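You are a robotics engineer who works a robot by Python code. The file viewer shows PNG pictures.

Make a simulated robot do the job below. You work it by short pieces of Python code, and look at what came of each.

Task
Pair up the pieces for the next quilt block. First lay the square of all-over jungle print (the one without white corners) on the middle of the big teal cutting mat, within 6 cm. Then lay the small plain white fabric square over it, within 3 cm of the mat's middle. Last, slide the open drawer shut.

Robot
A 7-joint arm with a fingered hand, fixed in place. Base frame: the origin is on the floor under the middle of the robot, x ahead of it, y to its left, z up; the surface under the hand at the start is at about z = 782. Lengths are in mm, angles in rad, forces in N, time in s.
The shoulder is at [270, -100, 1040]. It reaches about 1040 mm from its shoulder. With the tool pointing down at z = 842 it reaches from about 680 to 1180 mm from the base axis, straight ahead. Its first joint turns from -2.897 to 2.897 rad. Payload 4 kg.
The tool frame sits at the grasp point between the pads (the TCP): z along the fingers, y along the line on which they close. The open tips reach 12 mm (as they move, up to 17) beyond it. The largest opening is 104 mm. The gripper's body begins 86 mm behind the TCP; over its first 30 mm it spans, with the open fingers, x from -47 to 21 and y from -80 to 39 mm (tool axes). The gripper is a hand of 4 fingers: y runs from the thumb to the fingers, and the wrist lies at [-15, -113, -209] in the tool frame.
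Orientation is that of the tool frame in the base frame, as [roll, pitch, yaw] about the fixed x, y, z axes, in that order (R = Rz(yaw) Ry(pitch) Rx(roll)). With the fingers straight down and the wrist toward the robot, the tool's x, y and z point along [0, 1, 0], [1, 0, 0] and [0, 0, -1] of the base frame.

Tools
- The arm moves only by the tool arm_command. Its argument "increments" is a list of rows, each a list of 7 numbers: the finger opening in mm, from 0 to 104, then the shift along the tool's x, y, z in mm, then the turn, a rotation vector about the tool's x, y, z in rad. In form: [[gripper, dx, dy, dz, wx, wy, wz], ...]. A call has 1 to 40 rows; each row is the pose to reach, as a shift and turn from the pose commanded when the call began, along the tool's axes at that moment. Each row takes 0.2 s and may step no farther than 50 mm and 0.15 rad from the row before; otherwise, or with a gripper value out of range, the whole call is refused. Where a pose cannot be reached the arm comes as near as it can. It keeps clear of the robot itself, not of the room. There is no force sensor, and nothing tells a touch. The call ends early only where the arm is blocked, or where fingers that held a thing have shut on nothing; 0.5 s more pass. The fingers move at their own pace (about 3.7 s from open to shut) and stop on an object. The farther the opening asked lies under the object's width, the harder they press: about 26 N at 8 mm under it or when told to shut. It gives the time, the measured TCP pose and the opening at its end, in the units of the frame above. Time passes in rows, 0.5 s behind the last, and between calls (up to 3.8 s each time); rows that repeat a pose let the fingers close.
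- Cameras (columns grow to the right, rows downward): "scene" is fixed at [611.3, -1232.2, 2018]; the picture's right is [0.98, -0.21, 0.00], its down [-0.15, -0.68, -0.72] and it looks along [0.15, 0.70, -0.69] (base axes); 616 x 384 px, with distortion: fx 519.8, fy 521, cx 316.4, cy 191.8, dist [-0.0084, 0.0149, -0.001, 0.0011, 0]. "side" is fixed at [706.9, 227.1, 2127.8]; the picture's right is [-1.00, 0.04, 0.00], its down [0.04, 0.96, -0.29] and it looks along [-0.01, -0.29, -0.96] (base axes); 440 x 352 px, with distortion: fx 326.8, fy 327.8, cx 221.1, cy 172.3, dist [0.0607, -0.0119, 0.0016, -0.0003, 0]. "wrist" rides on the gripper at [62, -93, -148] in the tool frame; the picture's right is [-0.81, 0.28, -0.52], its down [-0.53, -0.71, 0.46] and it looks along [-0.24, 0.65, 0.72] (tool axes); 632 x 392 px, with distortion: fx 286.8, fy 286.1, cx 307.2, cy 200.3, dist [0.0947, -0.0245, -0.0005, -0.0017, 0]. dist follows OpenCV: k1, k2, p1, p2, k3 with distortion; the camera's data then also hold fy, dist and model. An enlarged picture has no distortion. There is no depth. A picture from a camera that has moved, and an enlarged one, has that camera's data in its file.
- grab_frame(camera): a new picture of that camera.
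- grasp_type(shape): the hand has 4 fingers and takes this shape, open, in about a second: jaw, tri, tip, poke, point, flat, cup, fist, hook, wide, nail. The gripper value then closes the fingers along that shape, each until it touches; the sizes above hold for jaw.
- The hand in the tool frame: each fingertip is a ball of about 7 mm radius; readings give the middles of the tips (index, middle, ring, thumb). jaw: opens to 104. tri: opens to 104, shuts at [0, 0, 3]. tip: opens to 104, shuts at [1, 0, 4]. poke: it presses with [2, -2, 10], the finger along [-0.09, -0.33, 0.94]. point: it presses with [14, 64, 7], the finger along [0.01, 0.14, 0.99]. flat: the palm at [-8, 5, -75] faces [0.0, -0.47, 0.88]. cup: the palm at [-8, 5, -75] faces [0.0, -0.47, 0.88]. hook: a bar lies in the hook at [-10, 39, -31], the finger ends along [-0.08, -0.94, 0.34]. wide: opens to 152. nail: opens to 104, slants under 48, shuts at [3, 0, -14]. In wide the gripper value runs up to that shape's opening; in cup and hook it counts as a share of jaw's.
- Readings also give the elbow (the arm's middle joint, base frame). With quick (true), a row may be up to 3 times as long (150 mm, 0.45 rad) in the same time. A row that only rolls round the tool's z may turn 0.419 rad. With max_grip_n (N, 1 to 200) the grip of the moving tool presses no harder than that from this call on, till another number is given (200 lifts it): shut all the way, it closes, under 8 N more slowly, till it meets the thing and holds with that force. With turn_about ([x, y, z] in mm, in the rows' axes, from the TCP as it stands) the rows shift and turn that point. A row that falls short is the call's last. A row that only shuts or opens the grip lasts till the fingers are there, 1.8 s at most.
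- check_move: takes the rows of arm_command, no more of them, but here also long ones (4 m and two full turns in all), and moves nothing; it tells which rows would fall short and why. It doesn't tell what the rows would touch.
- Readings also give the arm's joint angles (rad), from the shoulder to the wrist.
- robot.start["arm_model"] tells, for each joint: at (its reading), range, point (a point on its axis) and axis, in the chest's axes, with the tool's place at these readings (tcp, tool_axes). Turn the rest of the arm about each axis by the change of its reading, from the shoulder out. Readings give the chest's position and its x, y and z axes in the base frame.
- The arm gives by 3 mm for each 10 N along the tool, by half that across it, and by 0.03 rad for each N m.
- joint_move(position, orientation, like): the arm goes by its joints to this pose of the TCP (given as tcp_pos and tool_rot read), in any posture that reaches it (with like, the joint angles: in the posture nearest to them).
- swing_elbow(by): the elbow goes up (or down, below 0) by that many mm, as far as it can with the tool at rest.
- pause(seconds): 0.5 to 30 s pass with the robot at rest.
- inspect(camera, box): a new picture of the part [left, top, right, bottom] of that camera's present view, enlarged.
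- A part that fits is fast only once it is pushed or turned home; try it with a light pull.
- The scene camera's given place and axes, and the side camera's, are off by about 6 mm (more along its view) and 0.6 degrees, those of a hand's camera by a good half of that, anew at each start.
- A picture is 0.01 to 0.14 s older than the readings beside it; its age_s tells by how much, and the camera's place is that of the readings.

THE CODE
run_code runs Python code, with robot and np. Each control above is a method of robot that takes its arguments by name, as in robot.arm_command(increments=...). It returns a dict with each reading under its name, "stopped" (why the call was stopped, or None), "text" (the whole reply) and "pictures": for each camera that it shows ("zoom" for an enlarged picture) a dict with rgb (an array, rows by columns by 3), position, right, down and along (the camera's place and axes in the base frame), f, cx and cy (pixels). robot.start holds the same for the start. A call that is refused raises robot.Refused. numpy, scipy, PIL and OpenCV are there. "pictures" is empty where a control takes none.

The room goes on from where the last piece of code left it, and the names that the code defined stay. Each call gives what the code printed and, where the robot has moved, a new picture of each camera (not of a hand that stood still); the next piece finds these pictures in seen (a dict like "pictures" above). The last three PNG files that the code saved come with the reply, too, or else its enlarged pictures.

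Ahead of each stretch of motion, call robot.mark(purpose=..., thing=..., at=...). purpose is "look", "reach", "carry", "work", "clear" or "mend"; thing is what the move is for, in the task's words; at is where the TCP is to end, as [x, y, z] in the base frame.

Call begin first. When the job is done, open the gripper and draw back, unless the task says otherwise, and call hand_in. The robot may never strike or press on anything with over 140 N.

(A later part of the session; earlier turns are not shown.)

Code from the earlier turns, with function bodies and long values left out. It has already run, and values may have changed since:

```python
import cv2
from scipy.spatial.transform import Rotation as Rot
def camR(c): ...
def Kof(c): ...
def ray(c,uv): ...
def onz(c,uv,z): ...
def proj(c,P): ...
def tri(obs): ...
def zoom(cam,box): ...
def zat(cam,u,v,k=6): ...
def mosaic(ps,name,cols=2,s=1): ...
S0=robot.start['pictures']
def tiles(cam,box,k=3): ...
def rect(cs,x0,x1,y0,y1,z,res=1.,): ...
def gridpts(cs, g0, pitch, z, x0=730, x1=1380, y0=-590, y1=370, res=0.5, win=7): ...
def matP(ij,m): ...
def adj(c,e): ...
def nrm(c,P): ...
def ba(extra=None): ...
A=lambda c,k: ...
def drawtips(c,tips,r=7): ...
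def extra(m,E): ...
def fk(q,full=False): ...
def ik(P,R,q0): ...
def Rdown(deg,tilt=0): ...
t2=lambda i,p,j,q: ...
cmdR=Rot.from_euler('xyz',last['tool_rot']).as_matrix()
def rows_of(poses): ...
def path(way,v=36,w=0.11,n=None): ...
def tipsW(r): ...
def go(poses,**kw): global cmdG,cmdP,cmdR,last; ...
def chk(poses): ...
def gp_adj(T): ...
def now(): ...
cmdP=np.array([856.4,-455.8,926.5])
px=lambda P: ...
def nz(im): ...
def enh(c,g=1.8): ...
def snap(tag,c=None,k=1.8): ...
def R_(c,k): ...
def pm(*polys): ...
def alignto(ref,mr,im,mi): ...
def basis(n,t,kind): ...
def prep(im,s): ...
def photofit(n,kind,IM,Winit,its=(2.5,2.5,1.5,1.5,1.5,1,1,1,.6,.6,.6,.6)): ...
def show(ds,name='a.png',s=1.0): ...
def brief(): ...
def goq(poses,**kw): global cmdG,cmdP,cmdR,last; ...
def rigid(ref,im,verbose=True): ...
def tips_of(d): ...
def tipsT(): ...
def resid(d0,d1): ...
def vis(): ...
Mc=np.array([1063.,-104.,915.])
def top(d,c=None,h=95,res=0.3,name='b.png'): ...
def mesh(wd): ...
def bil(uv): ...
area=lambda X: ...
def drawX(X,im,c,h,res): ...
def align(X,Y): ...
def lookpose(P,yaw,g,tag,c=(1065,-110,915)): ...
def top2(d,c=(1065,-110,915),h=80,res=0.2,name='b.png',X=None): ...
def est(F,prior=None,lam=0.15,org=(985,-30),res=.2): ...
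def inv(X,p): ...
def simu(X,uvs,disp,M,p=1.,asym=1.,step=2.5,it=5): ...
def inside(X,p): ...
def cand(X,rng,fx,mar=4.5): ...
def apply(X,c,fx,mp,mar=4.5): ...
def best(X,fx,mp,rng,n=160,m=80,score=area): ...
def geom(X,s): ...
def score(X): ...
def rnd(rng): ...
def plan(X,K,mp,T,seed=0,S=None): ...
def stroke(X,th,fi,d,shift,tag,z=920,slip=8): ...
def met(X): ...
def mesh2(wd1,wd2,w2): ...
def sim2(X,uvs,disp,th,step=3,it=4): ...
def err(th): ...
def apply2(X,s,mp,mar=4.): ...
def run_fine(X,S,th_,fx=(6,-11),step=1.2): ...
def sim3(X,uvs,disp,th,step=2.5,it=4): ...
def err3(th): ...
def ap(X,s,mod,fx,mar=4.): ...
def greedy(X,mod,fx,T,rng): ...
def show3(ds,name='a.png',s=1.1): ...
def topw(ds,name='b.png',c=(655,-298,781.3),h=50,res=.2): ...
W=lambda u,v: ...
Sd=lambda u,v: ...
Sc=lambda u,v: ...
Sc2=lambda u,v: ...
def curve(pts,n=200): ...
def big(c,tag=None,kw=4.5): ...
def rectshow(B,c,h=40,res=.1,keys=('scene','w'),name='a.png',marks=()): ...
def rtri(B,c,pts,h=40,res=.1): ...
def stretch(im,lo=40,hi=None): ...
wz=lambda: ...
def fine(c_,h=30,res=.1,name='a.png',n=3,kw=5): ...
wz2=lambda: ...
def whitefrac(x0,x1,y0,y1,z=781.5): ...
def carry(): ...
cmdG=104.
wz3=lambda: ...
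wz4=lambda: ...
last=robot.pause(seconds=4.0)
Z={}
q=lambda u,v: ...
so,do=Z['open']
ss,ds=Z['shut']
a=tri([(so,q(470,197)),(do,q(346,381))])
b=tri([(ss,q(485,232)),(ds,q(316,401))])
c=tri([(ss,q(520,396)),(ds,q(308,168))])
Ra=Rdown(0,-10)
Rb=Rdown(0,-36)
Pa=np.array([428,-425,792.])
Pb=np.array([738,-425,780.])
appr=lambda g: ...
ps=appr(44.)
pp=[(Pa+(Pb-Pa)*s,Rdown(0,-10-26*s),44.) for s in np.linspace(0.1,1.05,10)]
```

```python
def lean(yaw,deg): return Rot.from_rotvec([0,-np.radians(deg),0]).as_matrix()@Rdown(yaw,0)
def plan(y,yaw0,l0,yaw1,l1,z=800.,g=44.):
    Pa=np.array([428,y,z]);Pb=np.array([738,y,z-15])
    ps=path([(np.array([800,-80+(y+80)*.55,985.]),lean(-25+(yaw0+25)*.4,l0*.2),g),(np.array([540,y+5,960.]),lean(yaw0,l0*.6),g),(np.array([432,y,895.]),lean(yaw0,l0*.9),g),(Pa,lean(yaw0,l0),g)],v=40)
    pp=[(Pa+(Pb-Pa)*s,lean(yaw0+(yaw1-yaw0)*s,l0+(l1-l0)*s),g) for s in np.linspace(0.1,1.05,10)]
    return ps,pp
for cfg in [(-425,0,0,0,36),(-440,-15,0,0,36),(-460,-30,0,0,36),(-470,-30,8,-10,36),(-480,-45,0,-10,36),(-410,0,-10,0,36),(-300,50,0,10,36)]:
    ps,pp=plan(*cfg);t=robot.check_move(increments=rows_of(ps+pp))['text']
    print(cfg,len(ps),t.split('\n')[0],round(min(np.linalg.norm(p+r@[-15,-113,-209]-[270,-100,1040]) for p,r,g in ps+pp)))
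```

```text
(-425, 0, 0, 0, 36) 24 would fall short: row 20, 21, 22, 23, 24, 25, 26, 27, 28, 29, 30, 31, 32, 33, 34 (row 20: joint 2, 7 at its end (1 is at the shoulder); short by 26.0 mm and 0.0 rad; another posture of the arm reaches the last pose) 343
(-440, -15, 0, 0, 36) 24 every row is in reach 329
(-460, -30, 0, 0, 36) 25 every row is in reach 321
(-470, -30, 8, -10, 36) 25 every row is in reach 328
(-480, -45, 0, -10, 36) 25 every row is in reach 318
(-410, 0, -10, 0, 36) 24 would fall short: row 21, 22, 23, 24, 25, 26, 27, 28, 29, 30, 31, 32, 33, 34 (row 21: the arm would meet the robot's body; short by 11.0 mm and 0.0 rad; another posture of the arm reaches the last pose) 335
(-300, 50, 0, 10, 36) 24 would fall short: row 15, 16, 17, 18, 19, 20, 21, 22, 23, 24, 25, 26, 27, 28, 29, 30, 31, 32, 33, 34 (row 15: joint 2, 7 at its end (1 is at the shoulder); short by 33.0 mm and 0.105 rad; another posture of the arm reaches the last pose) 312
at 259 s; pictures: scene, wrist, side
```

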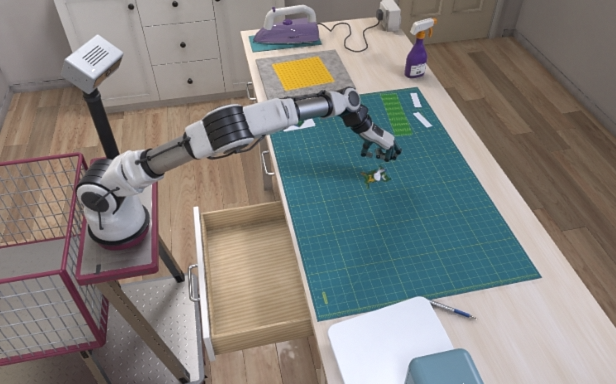

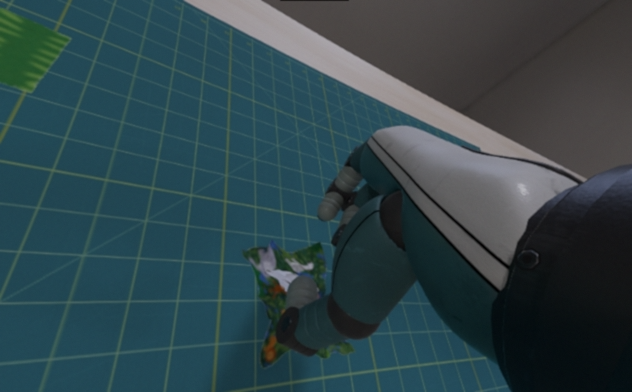

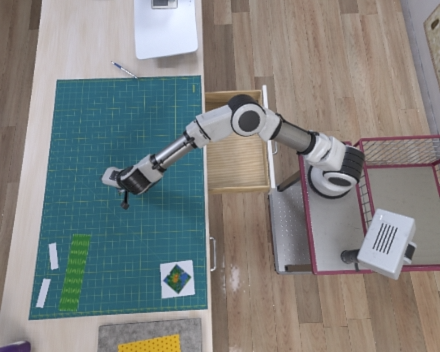

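```python
print(cmdP,cmdR,cmdG)
a=robot.grab_frame(camera='scene'); b=robot.grab_frame(camera='side')
from PIL import Image
Image.fromarray(a['pictures']['scene']['rgb']).resize((1232,768)).save('sc.png')
Image.fromarray(b['pictures']['side']['rgb']).resize((1100,880)).save('si.png')
```

```text
[1068.5  -80.   967.5] [[ 0.423  0.906  0.011]
 [ 0.906 -0.423 -0.005]
 [ 0.     0.012 -1.   ]] 44.0
at 259 s; pictures: sc.png, si.png
```

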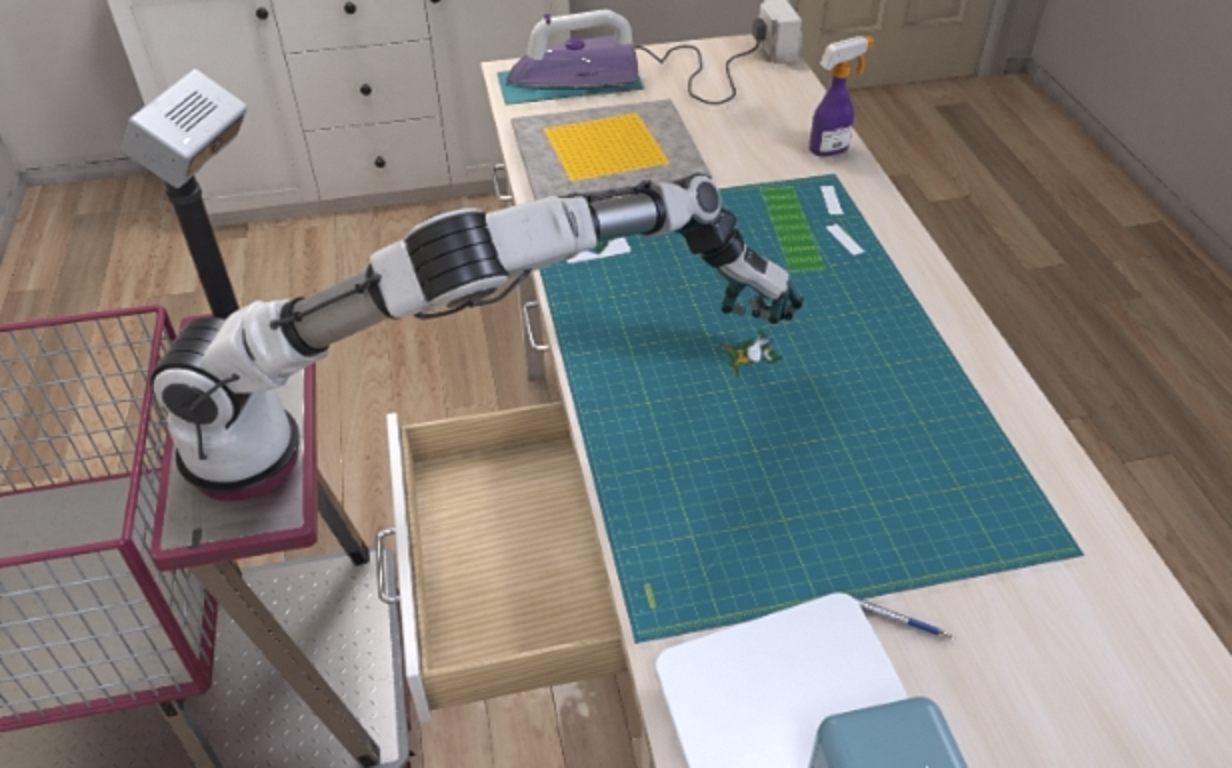

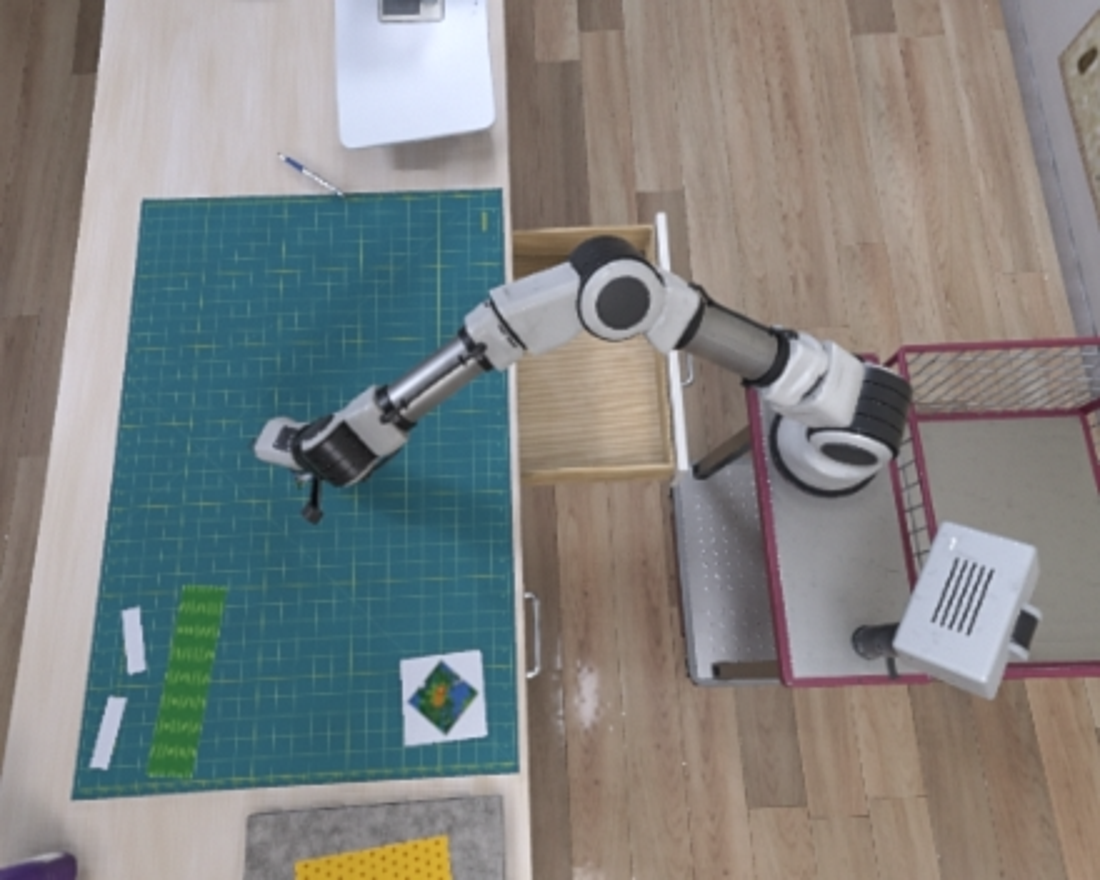

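```python
robot.mark(purpose='reach',thing='open drawer',at=[428,-470,800])
last=robot.grasp_type(shape='fist'); brief(); print(last['text'])
cmdG=104.
ps,pp=plan(-470,-30,8,-10,36,g=104.)
for P,R,g in ps: print(P.round(0), (P+R@np.array([-15,-113,-209])).round(0), (P+R@np.array([62,-93,-148])).round(0))
chk(ps+pp[:40-len(ps)])
```

```text
t 260.2 tcp [1068.9, -81.5, 966.3] gap 0.1 [[6.0, -4.9, -56.0], [-10.3, -7.1, -55.0], [-24.2, -10.0, -56.5], [20.8, 19.9, -20.2]] None
time_s: 260.2
tcp_pos: [1068.9, -81.5, 966.3]
tool_rot: [3.125, 0.005, 1.132]
finger_gap: 0.1
shape: fist
fingertips: [[6.0, -4.9, -56.0], [-10.3, -7.1, -55.0], [-24.2, -10.0, -56.5], [20.8, 19.9, -20.2]]
joint angles: [0.374, 0.983, 0.923, 1.225, 1.719, -0.981, -1.888]
elbow: [623.4, -204.9, 1255.9]
chest position: [272.8, -0.8, 1038.5]
chest axes: [[1.0, 0.0, -0.002], [0.0, 1.0, 0.001], [0.002, -0.001, 1.0]]
[1059.  -88.  969.] [ 948.  -53. 1177.] [ 999.    8. 1116.]
[1040. -105.  972.] [ 929.  -70. 1179.] [ 980.   -9. 1119.]
[1010. -130.  975.] [ 899.  -94. 1183.] [ 951.  -34. 1122.]
[ 981. -155.  978.] [ 870. -119. 1186.] [ 922.  -58. 1125.]
[ 951. -179.  980.] [ 840. -143. 1188.] [ 892.  -82. 1127.]
[ 921. -203.  982.] [ 809. -167. 1189.] [ 862. -106. 1129.]
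[ 891. -227.  984.] [ 778. -190. 1190.] [ 832. -130. 1130.]
[ 860. -250.  984.] [ 747. -213. 1191.] [ 801. -153. 1131.]
[ 829. -273.  985.] [ 716. -236. 1191.] [ 770. -176. 1131.]
[ 798. -296.  985.] [ 684. -258. 1191.] [ 739. -199. 1131.]
[ 767. -320.  985.] [ 654. -281. 1190.] [ 709. -222. 1131.]
[ 738. -344.  983.] [ 623. -305. 1188.] [ 679. -246. 1129.]
[ 708. -370.  982.] [ 593. -329. 1186.] [ 650. -271. 1127.]
[ 679. -394.  979.] [ 563. -353. 1183.] [ 620. -295. 1125.]
[ 648. -417.  976.] [ 531. -376. 1179.] [ 589. -318. 1121.]
[ 616. -438.  972.] [ 498. -396. 1174.] [ 557. -339. 1117.]
[ 582. -455.  967.] [ 462. -412. 1168.] [ 521. -355. 1111.]
[ 545. -465.  961.] [ 423. -421. 1161.] [ 483. -364. 1104.]
[ 508. -467.  951.] [ 383. -423. 1149.] [ 445. -367. 1094.]
[ 473. -469.  935.] [ 346. -425. 1132.] [ 408. -368. 1077.]
[ 442. -470.  913.] [ 312. -426. 1108.] [ 375. -370. 1054.]
[ 430. -470.  877.] [ 299. -426. 1071.] [ 362. -370. 1017.]
[ 429. -470.  839.] [ 296. -426. 1031.] [ 359. -370.  978.]
[ 428. -470.  813.] [ 295. -426. 1005.] [ 359. -370.  953.]
[ 428. -470.  800.] [ 295. -426.  992.] [ 358. -370.  940.]
35 every row is in reach
fingertips at the last pose, as now bent (base frame): [[716.0, -464.0, 827.0], [713.0, -479.0, 823.0], [708.0, -494.0, 822.0], [760.0, -453.0, 815.0]]
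at 260 s; pictures: scene, wrist, side
```

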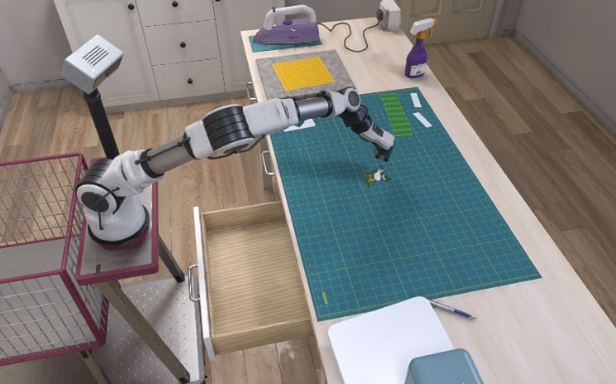

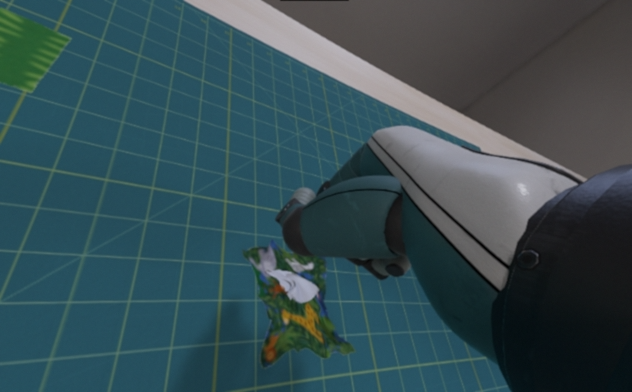

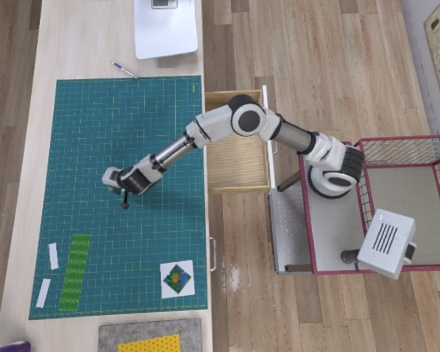

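```python
sc=A(seen['scene'],'scene'); si=A(seen['side'],'side')
for z in (850,900,950,1000,1050,1100):
    try: print(z,onz(sc,64,270.5,z).round(0),onz(si,361,139,z).round(0))
    except Exception as e: print(e);break
```

```text
onz() takes 3 positional arguments but 4 were given
at 260 s; pictures: none, as the robot has not moved
```

```python
print(tri([(sc,(64,270.5)),(si,(361,139))]))
print(robot.start['arm_model'])
```

```text
(array([ 132.793, -250.249,  895.395]), [3.7, 3.7])
{'at': [0.14696, -0.41783, -0.48398, 2.36562, 0.30665, 0.64176, -0.84596], 'range': [[-2.86234, 2.86234], [-1.46608, 2.05949], [-2.56563, 2.56563], [0.03491, 2.56563], [-2.86234, 2.86234], [-2.00713, 2.00713], [-3.00197, 3.00197]], 'point': [[-1.1, -99.1, -142.9], [-1.3, -98.9, 1.1], [-52.5, -91.2, 117.3], [-142.7, -96.5, 402.8], [-36.8, -165.2, 390.7], [167.7, -279.8, 288.6], [209.9, -279.9, 232.8]], 'axis': [[0.0012, -0.001, -1.0], [0.1464, 0.9892, -0.0009], [-0.4026, 0.0604, 0.9134], [0.5501, 0.8135, 0.1887], [0.7998, -0.4482, -0.3993], [0.5969, 0.6637, 0.4507], [0.603, -0.0006, -0.7977]], 'slides': [False, False, False, False, False, False, False], 'tcp': [281.4, -265.0, 79.6], 'tool_axes': [[-0.0004, 1.0, -0.0011], [1.0, 0.0004, 0.0015], [0.0015, -0.0011, -1.0]]}
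at 260 s; pictures: none, as the robot has not moved
```

```python
robot.mark(purpose='reach',thing='open drawer',at=[428,-470,800])
goq(ps,max_grip_n=200); print(last['text'])
u=proj(sc,[450,-470,850])[0]; z1=zat('scene',u[0],u[1],3)
u=proj(si,[450,-470,850])[0]; z2=zat('side',u[0],u[1],3)
```

```text
t 265.8 tcp [429.0, -471.3, 800.1] gap 0.1 [[5.6, -5.3, -58.3], [-9.3, -6.9, -56.8], [-24.9, -8.9, -63.5], [19.6, 18.5, -20.2]] None
time_s: 265.8
tcp_pos: [429.0, -471.3, 800.1]
tool_rot: [3.021, -0.063, 1.049]
finger_gap: 0.1
shape: fist
fingertips: [[5.6, -5.3, -58.3], [-9.3, -6.9, -56.8], [-24.9, -8.9, -63.5], [19.6, 18.5, -20.2]]
joint angles: [1.545, 0.593, 0.051, 2.506, 2.068, 0.726, -3.016]
elbow: [279.8, -370.7, 1371.0]
joints allow a turn about the tool's z of: [0.175, -3.665]
chest position: [272.0, -1.8, 1038.7]
chest axes: [[1.0, 0.0, -0.0013], [0.0001, 1.0, 0.0019], [0.0013, -0.0019, 1.0]]
at 266 s; pictures: scene, wrist, side, 988_zoom.png, 989_zoom.png
```

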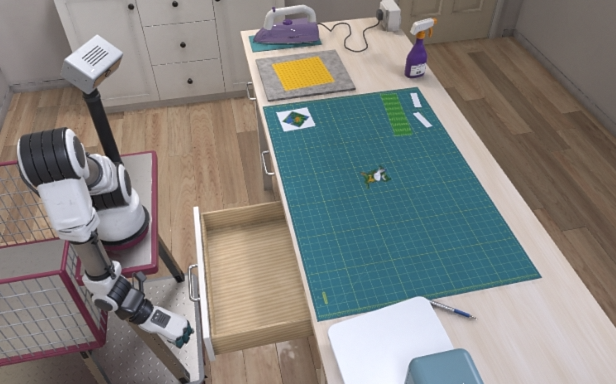

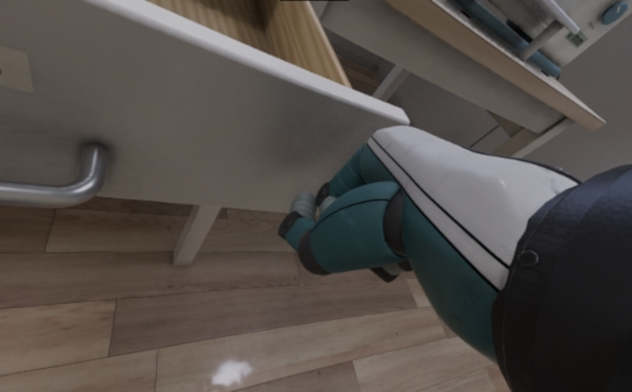

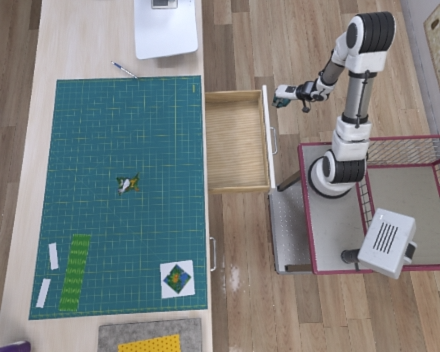

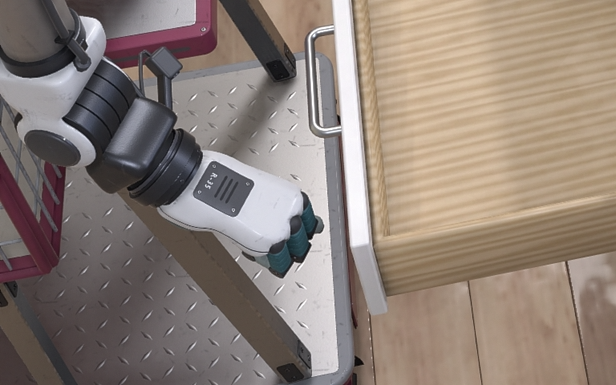

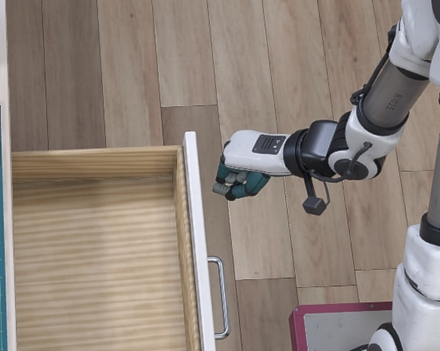

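```python
Z1,Z2=A(z1,'scene'),A(z2,'side')
Pn=np.array(last['tcp_pos']);Rn=Rot.from_euler('xyz',last['tool_rot']).as_matrix()
Rf=lean(-10,34)
for nm,a_,b_ in [('thumb tip',(322,225),(214,188)),('index mcp',(300,196),(226,164)),('plate',(226,190),(268,144)),('panel corner',(362,287),(196,132)),('bar end s',(316,130),(222,260))]:
    p,e=tri([(Z1,a_),(Z2,b_)]); t=Rn.T@(p-Pn); print(nm,p.round(1),e,'tool',t.round(0),'final',(Rf@t).round(0))
push=path([(np.array([462,-470,792.]),lean(-28,10),104.),(np.array([600,-472,785.]),lean(-19,23),104.),(np.array([738,-474,778.]),Rf,104.)],v=17)
for P,R,g in push: print(P.round(0),(P+R@np.array([15,32,-25])).round(0))
chk(push)
```

```text
thumb tip [ 455.9 -463.   820.1] [0.8, 0.8] tool [ 22.  21. -16.] final [11. 18. 27.]
index mcp [ 447.  -468.9  879.1] [0.8, 0.8] tool [ 16.  24. -76.] final [-21.  12.  77.]
plate [ 394.1 -475.8  917.6] [0.7, 0.7] tool [ -14.  -14. -121.] final [-81. -11.  92.]
panel corner [ 483.6 -543.1  844.1] [5.3, 5.3] tool [-32.  88. -36.] final [ 47. -47.  75.]
bar end s [ 453.  -353.2  806.8] [1.9, 1.9] tool [115. -38.  -4.] final [-17. 119.  -6.]
[ 433. -470.  799.] [ 465. -473.  828.]
[ 444. -470.  796.] [ 475. -472.  826.]
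[ 460. -470.  792.] [ 490. -472.  823.]
[ 476. -470.  791.] [ 506. -471.  822.]
[ 492. -470.  790.] [ 522. -471.  822.]
[ 509. -470.  789.] [ 537. -470.  822.]
[ 525. -471.  788.] [ 553. -470.  822.]
[ 542. -471.  787.] [ 568. -470.  822.]
[ 558. -471.  787.] [ 583. -469.  822.]
[ 574. -472.  786.] [ 598. -469.  822.]
[ 591. -472.  785.] [ 614. -468.  822.]
[ 607. -472.  785.] [ 629. -468.  822.]
[ 623. -472.  784.] [ 645. -468.  821.]
[ 640. -473.  783.] [ 660. -467.  821.]
[ 656. -473.  782.] [ 675. -467.  820.]
[ 673. -473.  781.] [ 691. -466.  820.]
[ 689. -473.  780.] [ 706. -466.  820.]
[ 705. -474.  780.] [ 722. -466.  819.]
[ 722. -474.  779.] [ 737. -465.  818.]
[ 733. -474.  778.] [ 747. -465.  818.]
[ 738. -474.  778.] [ 752. -465.  818.]
21 every row is in reach
fingertips at the last pose, as now bent (base frame): [[702.0, -468.0, 825.0], [699.0, -483.0, 821.0], [692.0, -498.0, 824.0], [744.0, -458.0, 807.0]]
at 266 s; pictures: scene, wrist, side
```

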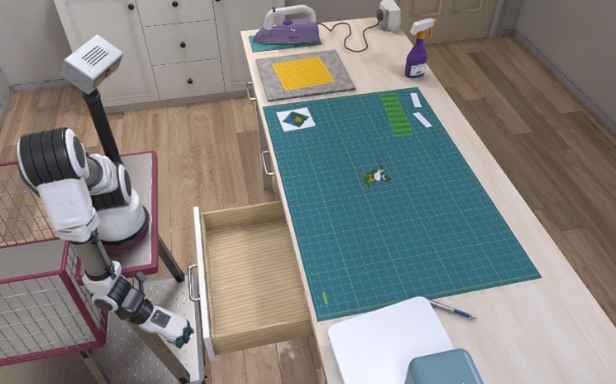

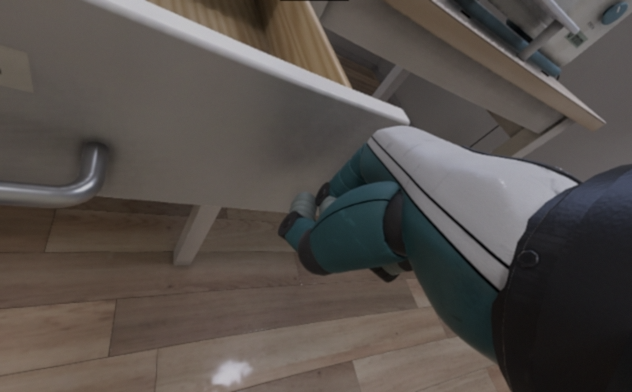

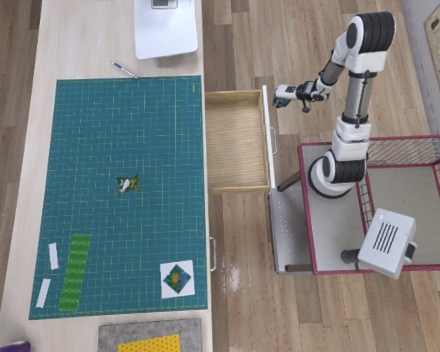

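```python
robot.mark(purpose='work',thing='open drawer',at=[738,-474,778])
goq(push); print(last['text'])
u=proj(sc,[730,-380,820])[0]; z1=zat('scene',u[0],u[1],4)
u=proj(si,[730,-380,820])[0]; z2=zat('side',u[0],u[1],4)
u=proj(si,[730,166,820])[0]; z3=zat('side',u[0],u[1],4)
```

```text
t 270.5 tcp [737.7, -473.3, 777.4] gap 0.1 [[5.6, -5.3, -58.3], [-9.3, -6.9, -56.8], [-24.9, -8.9, -63.5], [19.0, 17.8, -20.3]] None
time_s: 270.5
tcp_pos: [737.7, -473.3, 777.4]
tool_rot: [2.558, -0.098, 1.427]
finger_gap: 0.1
shape: fist
fingertips: [[5.6, -5.3, -58.3], [-9.3, -6.9, -56.8], [-24.9, -8.9, -63.5], [19.0, 17.8, -20.3]]
joint angles: [0.934, 0.935, -0.035, 2.093, 2.257, 1.182, -2.927]
elbow: [483.2, -394.1, 1258.8]
joints allow a turn about the tool's z of: [0.698, -0.873]
chest position: [272.3, -1.9, 1039.0]
chest axes: [[1.0, 0.0, -0.0015], [0.0, 1.0, 0.002], [0.0015, -0.002, 1.0]]
at 271 s; pictures: scene, wrist, side, 994_zoom.png, 995_zoom.png, 996_zoom.png
```

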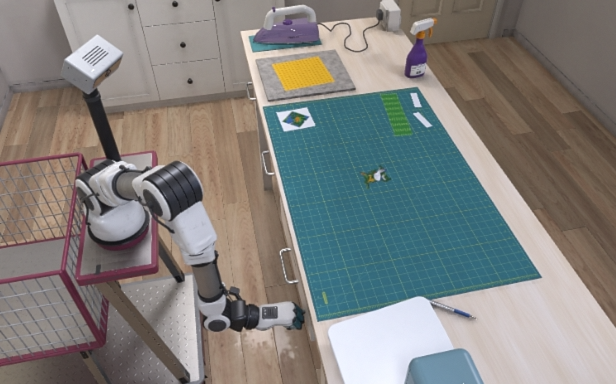

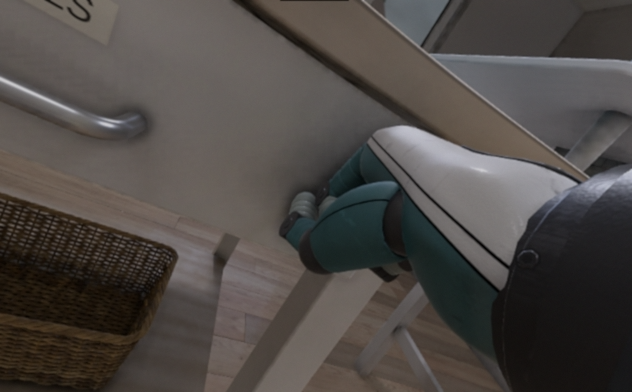

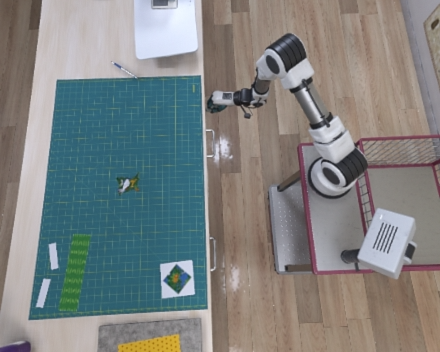

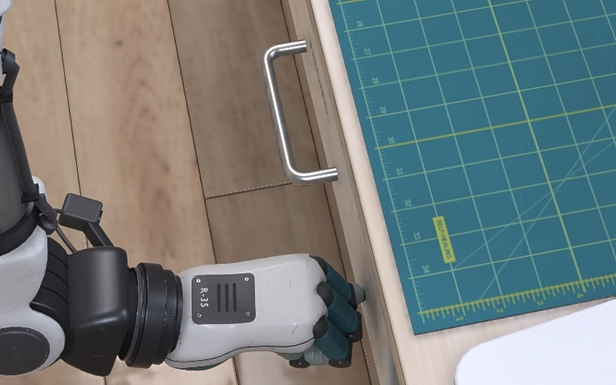

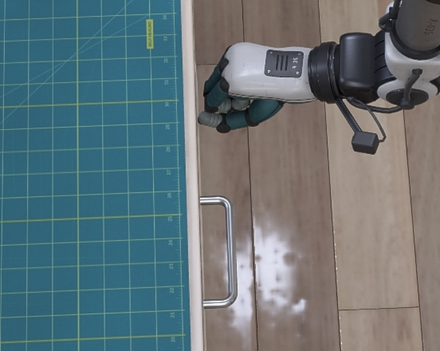

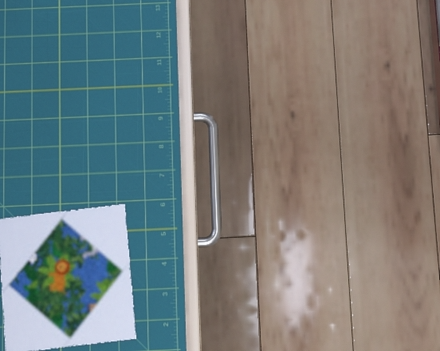

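```python
Z1,Z2,Z3=A(z1,'scene'),A(z2,'side'),A(z3,'side')
def barx(c,y0,y1,z=806):
    xs=np.arange(700,748,.25);ys=np.linspace(y0,y1,30);g=c['rgb'].astype(np.float32)
    P=np.array([[x,y,z] for y in ys for x in xs]);uv=proj(c,P).astype(np.float32).reshape(len(ys),len(xs),2)
    I=cv2.remap(g,uv[...,0],uv[...,1],cv2.INTER_LINEAR).mean(0)
    s=(I[:,2]-I[:,0])/I.sum(1); m=s>(s.max()+np.median(s))/2
    return round(xs[I[:,2].argmax()],1),(xs[m].min(),xs[m].max())
u=proj(sc,[730,166,820])[0]; z4=zat('scene',u[0],u[1],4);Z4=A(z4,'scene')
print('side this',barx(Z2,-335,-260),'neighbour',barx(Z3,130,205))
print('scene this',barx(Z1,-335,-260),'neighbour',barx(Z4,130,205))
print('table edge',onz(Z2,(201,250),913),onz(Z3,(195.5,180),913))
print('panel at handle base', onz(Z1,(335,174),806),onz(Z1,(305,47),806))
```

```text
side this (np.float64(721.2), (np.float64(720.25), np.float64(725.75))) neighbour (np.float64(735.0), (np.float64(732.0), np.float64(739.5)))
scene this (np.float64(721.2), (np.float64(717.25), np.float64(725.5))) neighbour (np.float64(735.2), (np.float64(730.75), np.float64(739.5)))
table edge [ 750.177 -255.498  913.   ] [750.304 172.618 913.   ]
panel at handle base [ 752.229 -358.366  806.   ] [ 752.712 -239.668  806.   ]
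at 271 s; pictures: 998_zoom.png
```

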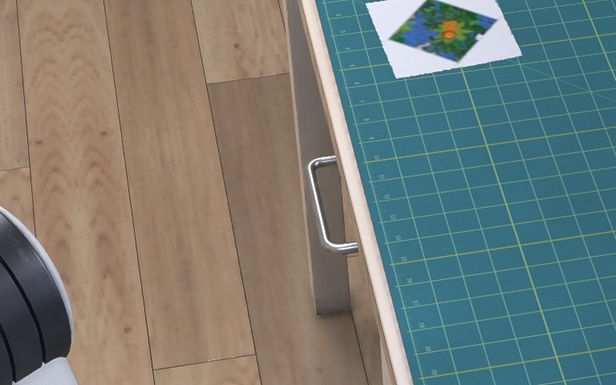

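```python
robot.mark(purpose='work',thing='open drawer',at=[754.5,-474,778])
goq(path([(np.array([754.5,-474,778.]),Rf,104.)],n=5)); print(last['tool_rot'])
u=proj(sc,[730,-380,820])[0]; z1=zat('scene',u[0],u[1],4)
u=proj(si,[730,-380,820])[0]; z2=zat('side',u[0],u[1],4)
Z1,Z2=A(z1,'scene'),A(z2,'side')
print('side this',barx(Z2,-335,-260),'neighbour',barx(Z3,130,205))
print('scene this',barx(Z1,-335,-260),'neighbour',barx(Z4,130,205))
```

```text
t 271.8 tcp [753.7, -473.7, 778.3] gap 0.1 [[5.6, -5.3, -58.3], [-9.3, -6.9, -56.8], [-24.9, -8.9, -63.5], [20.2, 16.7, -19.0]] None
[2.558, -0.098, 1.427]
side this (np.float64(735.2), (np.float64(734.5), np.float64(739.25))) neighbour (np.float64(735.0), (np.float64(732.0), np.float64(739.5)))
scene this (np.float64(735.2), (np.float64(731.25), np.float64(739.25))) neighbour (np.float64(735.2), (np.float64(730.75), np.float64(739.5)))
at 272 s; pictures: scene, wrist, side, 1000_zoom.png, 1001_zoom.png
```

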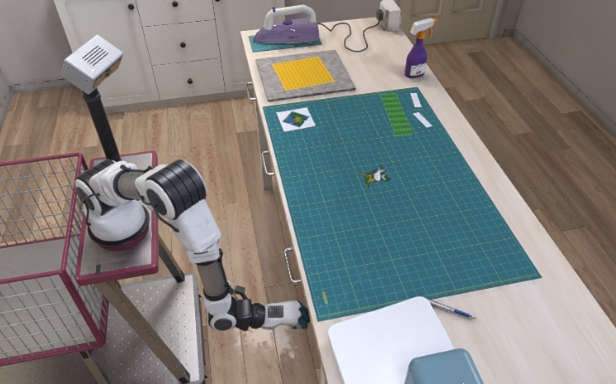

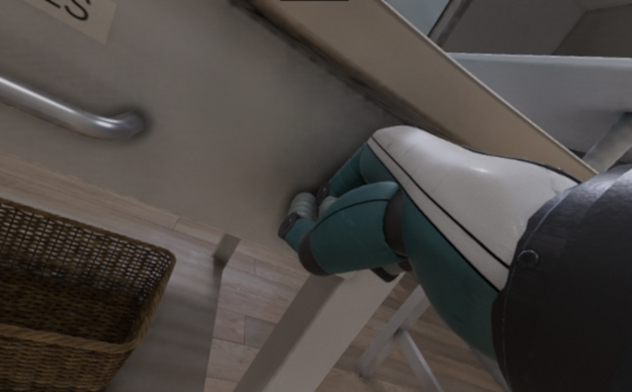

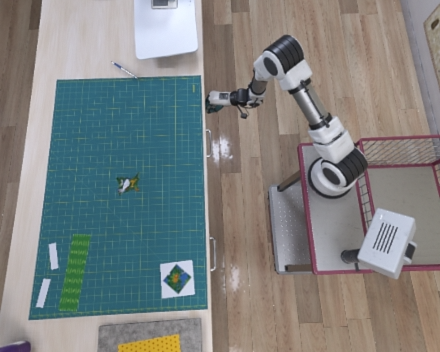

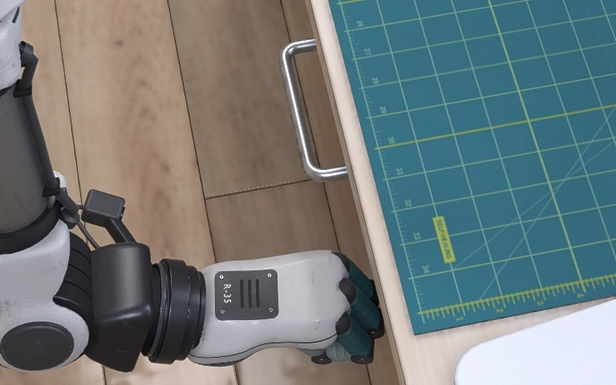

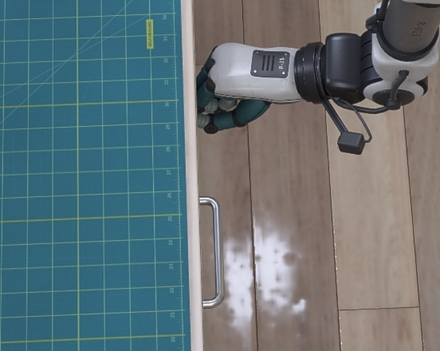

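```python
back=path([(np.array([700,-474,783.]),Rf,104.),(np.array([590,-480,820.]),lean(-19,24),104.)],v=36)
t=robot.check_move(increments=rows_of(back))['text'];print(t)
if 'every row is in reach' in t:
    robot.mark(purpose='clear',thing='open drawer',at=[590,-480,820])
    if goq(back):
        last=robot.grasp_type(shape='jaw');brief()
u=proj(si,[730,-380,820])[0]; z2=zat('side',u[0],u[1],4);Z2=A(z2,'side')
print('side this',barx(Z2,-335,-260),'neighbour',barx(Z3,130,205))
M3=[Mc[0],Mc[1],916]
u=proj(sc,M3)[0]; z5=zat('scene',u[0],u[1],6)
u=proj(si,M3)[0]; z6=zat('side',u[0],u[1],6)
print(proj(A(z5,'scene'),M3),proj(A(z6,'side'),M3))
```

```text
every row is in reach
fingertips at the last pose, as now bent (base frame): [[564.0, -473.0, 873.0], [558.0, -488.0, 869.0], [549.0, -501.0, 872.0], [603.0, -467.0, 848.0]]
t 273.7 tcp [589.7, -481.2, 821.3] gap 0.1 [[5.6, -5.3, -58.3], [-9.3, -6.9, -56.8], [-24.9, -8.9, -63.5], [19.6, 17.8, -18.6]] None
t 274.6 tcp [589.9, -481.3, 821.1] gap 93.6 [[6.2, 53.9, 4.2], [-11.3, 51.4, 3.7], [-26.8, 48.5, 1.9], [1.5, -57.0, 3.2]] None
side this (np.float64(735.2), (np.float64(734.0), np.float64(739.25))) neighbour (np.float64(735.0), (np.float64(732.0), np.float64(739.5)))
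[[308.968 193.871]] [[219.096 174.811]]
at 275 s; pictures: scene, wrist, side, 1006_zoom.png, 1007_zoom.png, 1008_zoom.png
```

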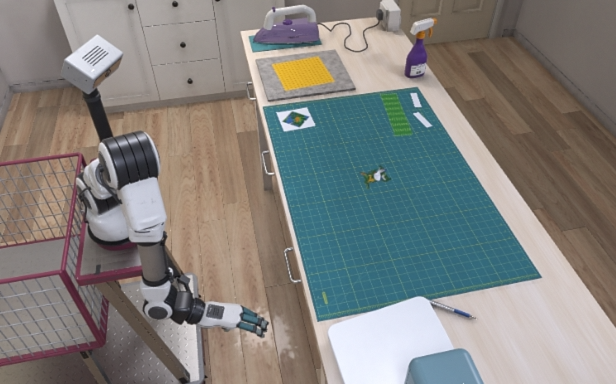

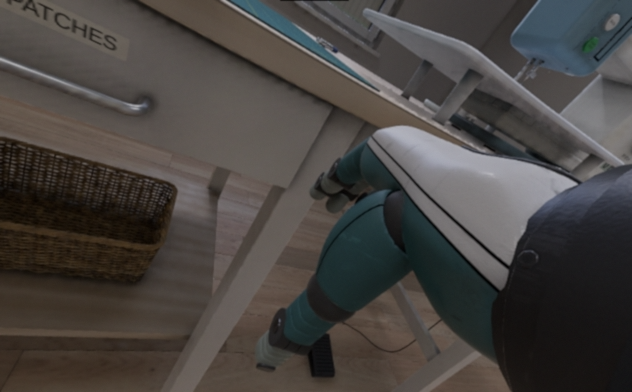

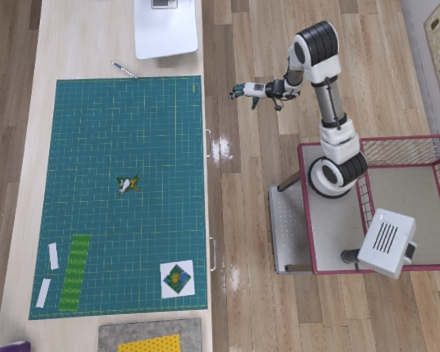

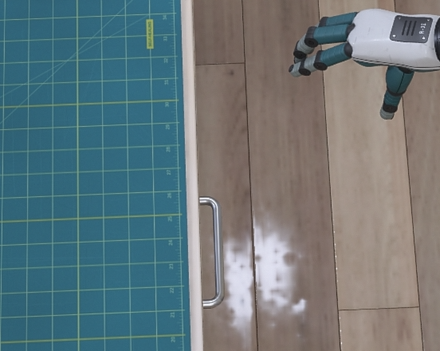

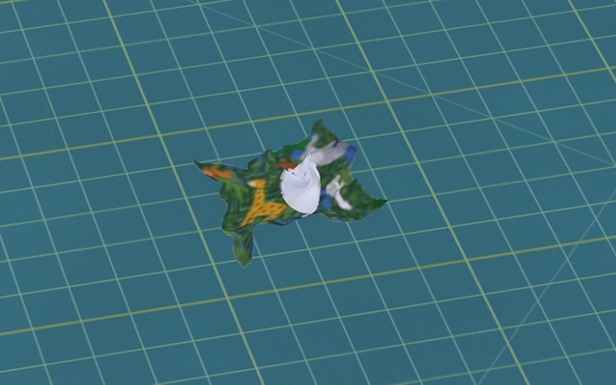

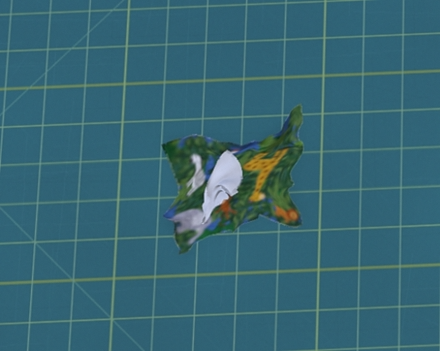

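Request:
hand_in()

```text
Handed in.
```

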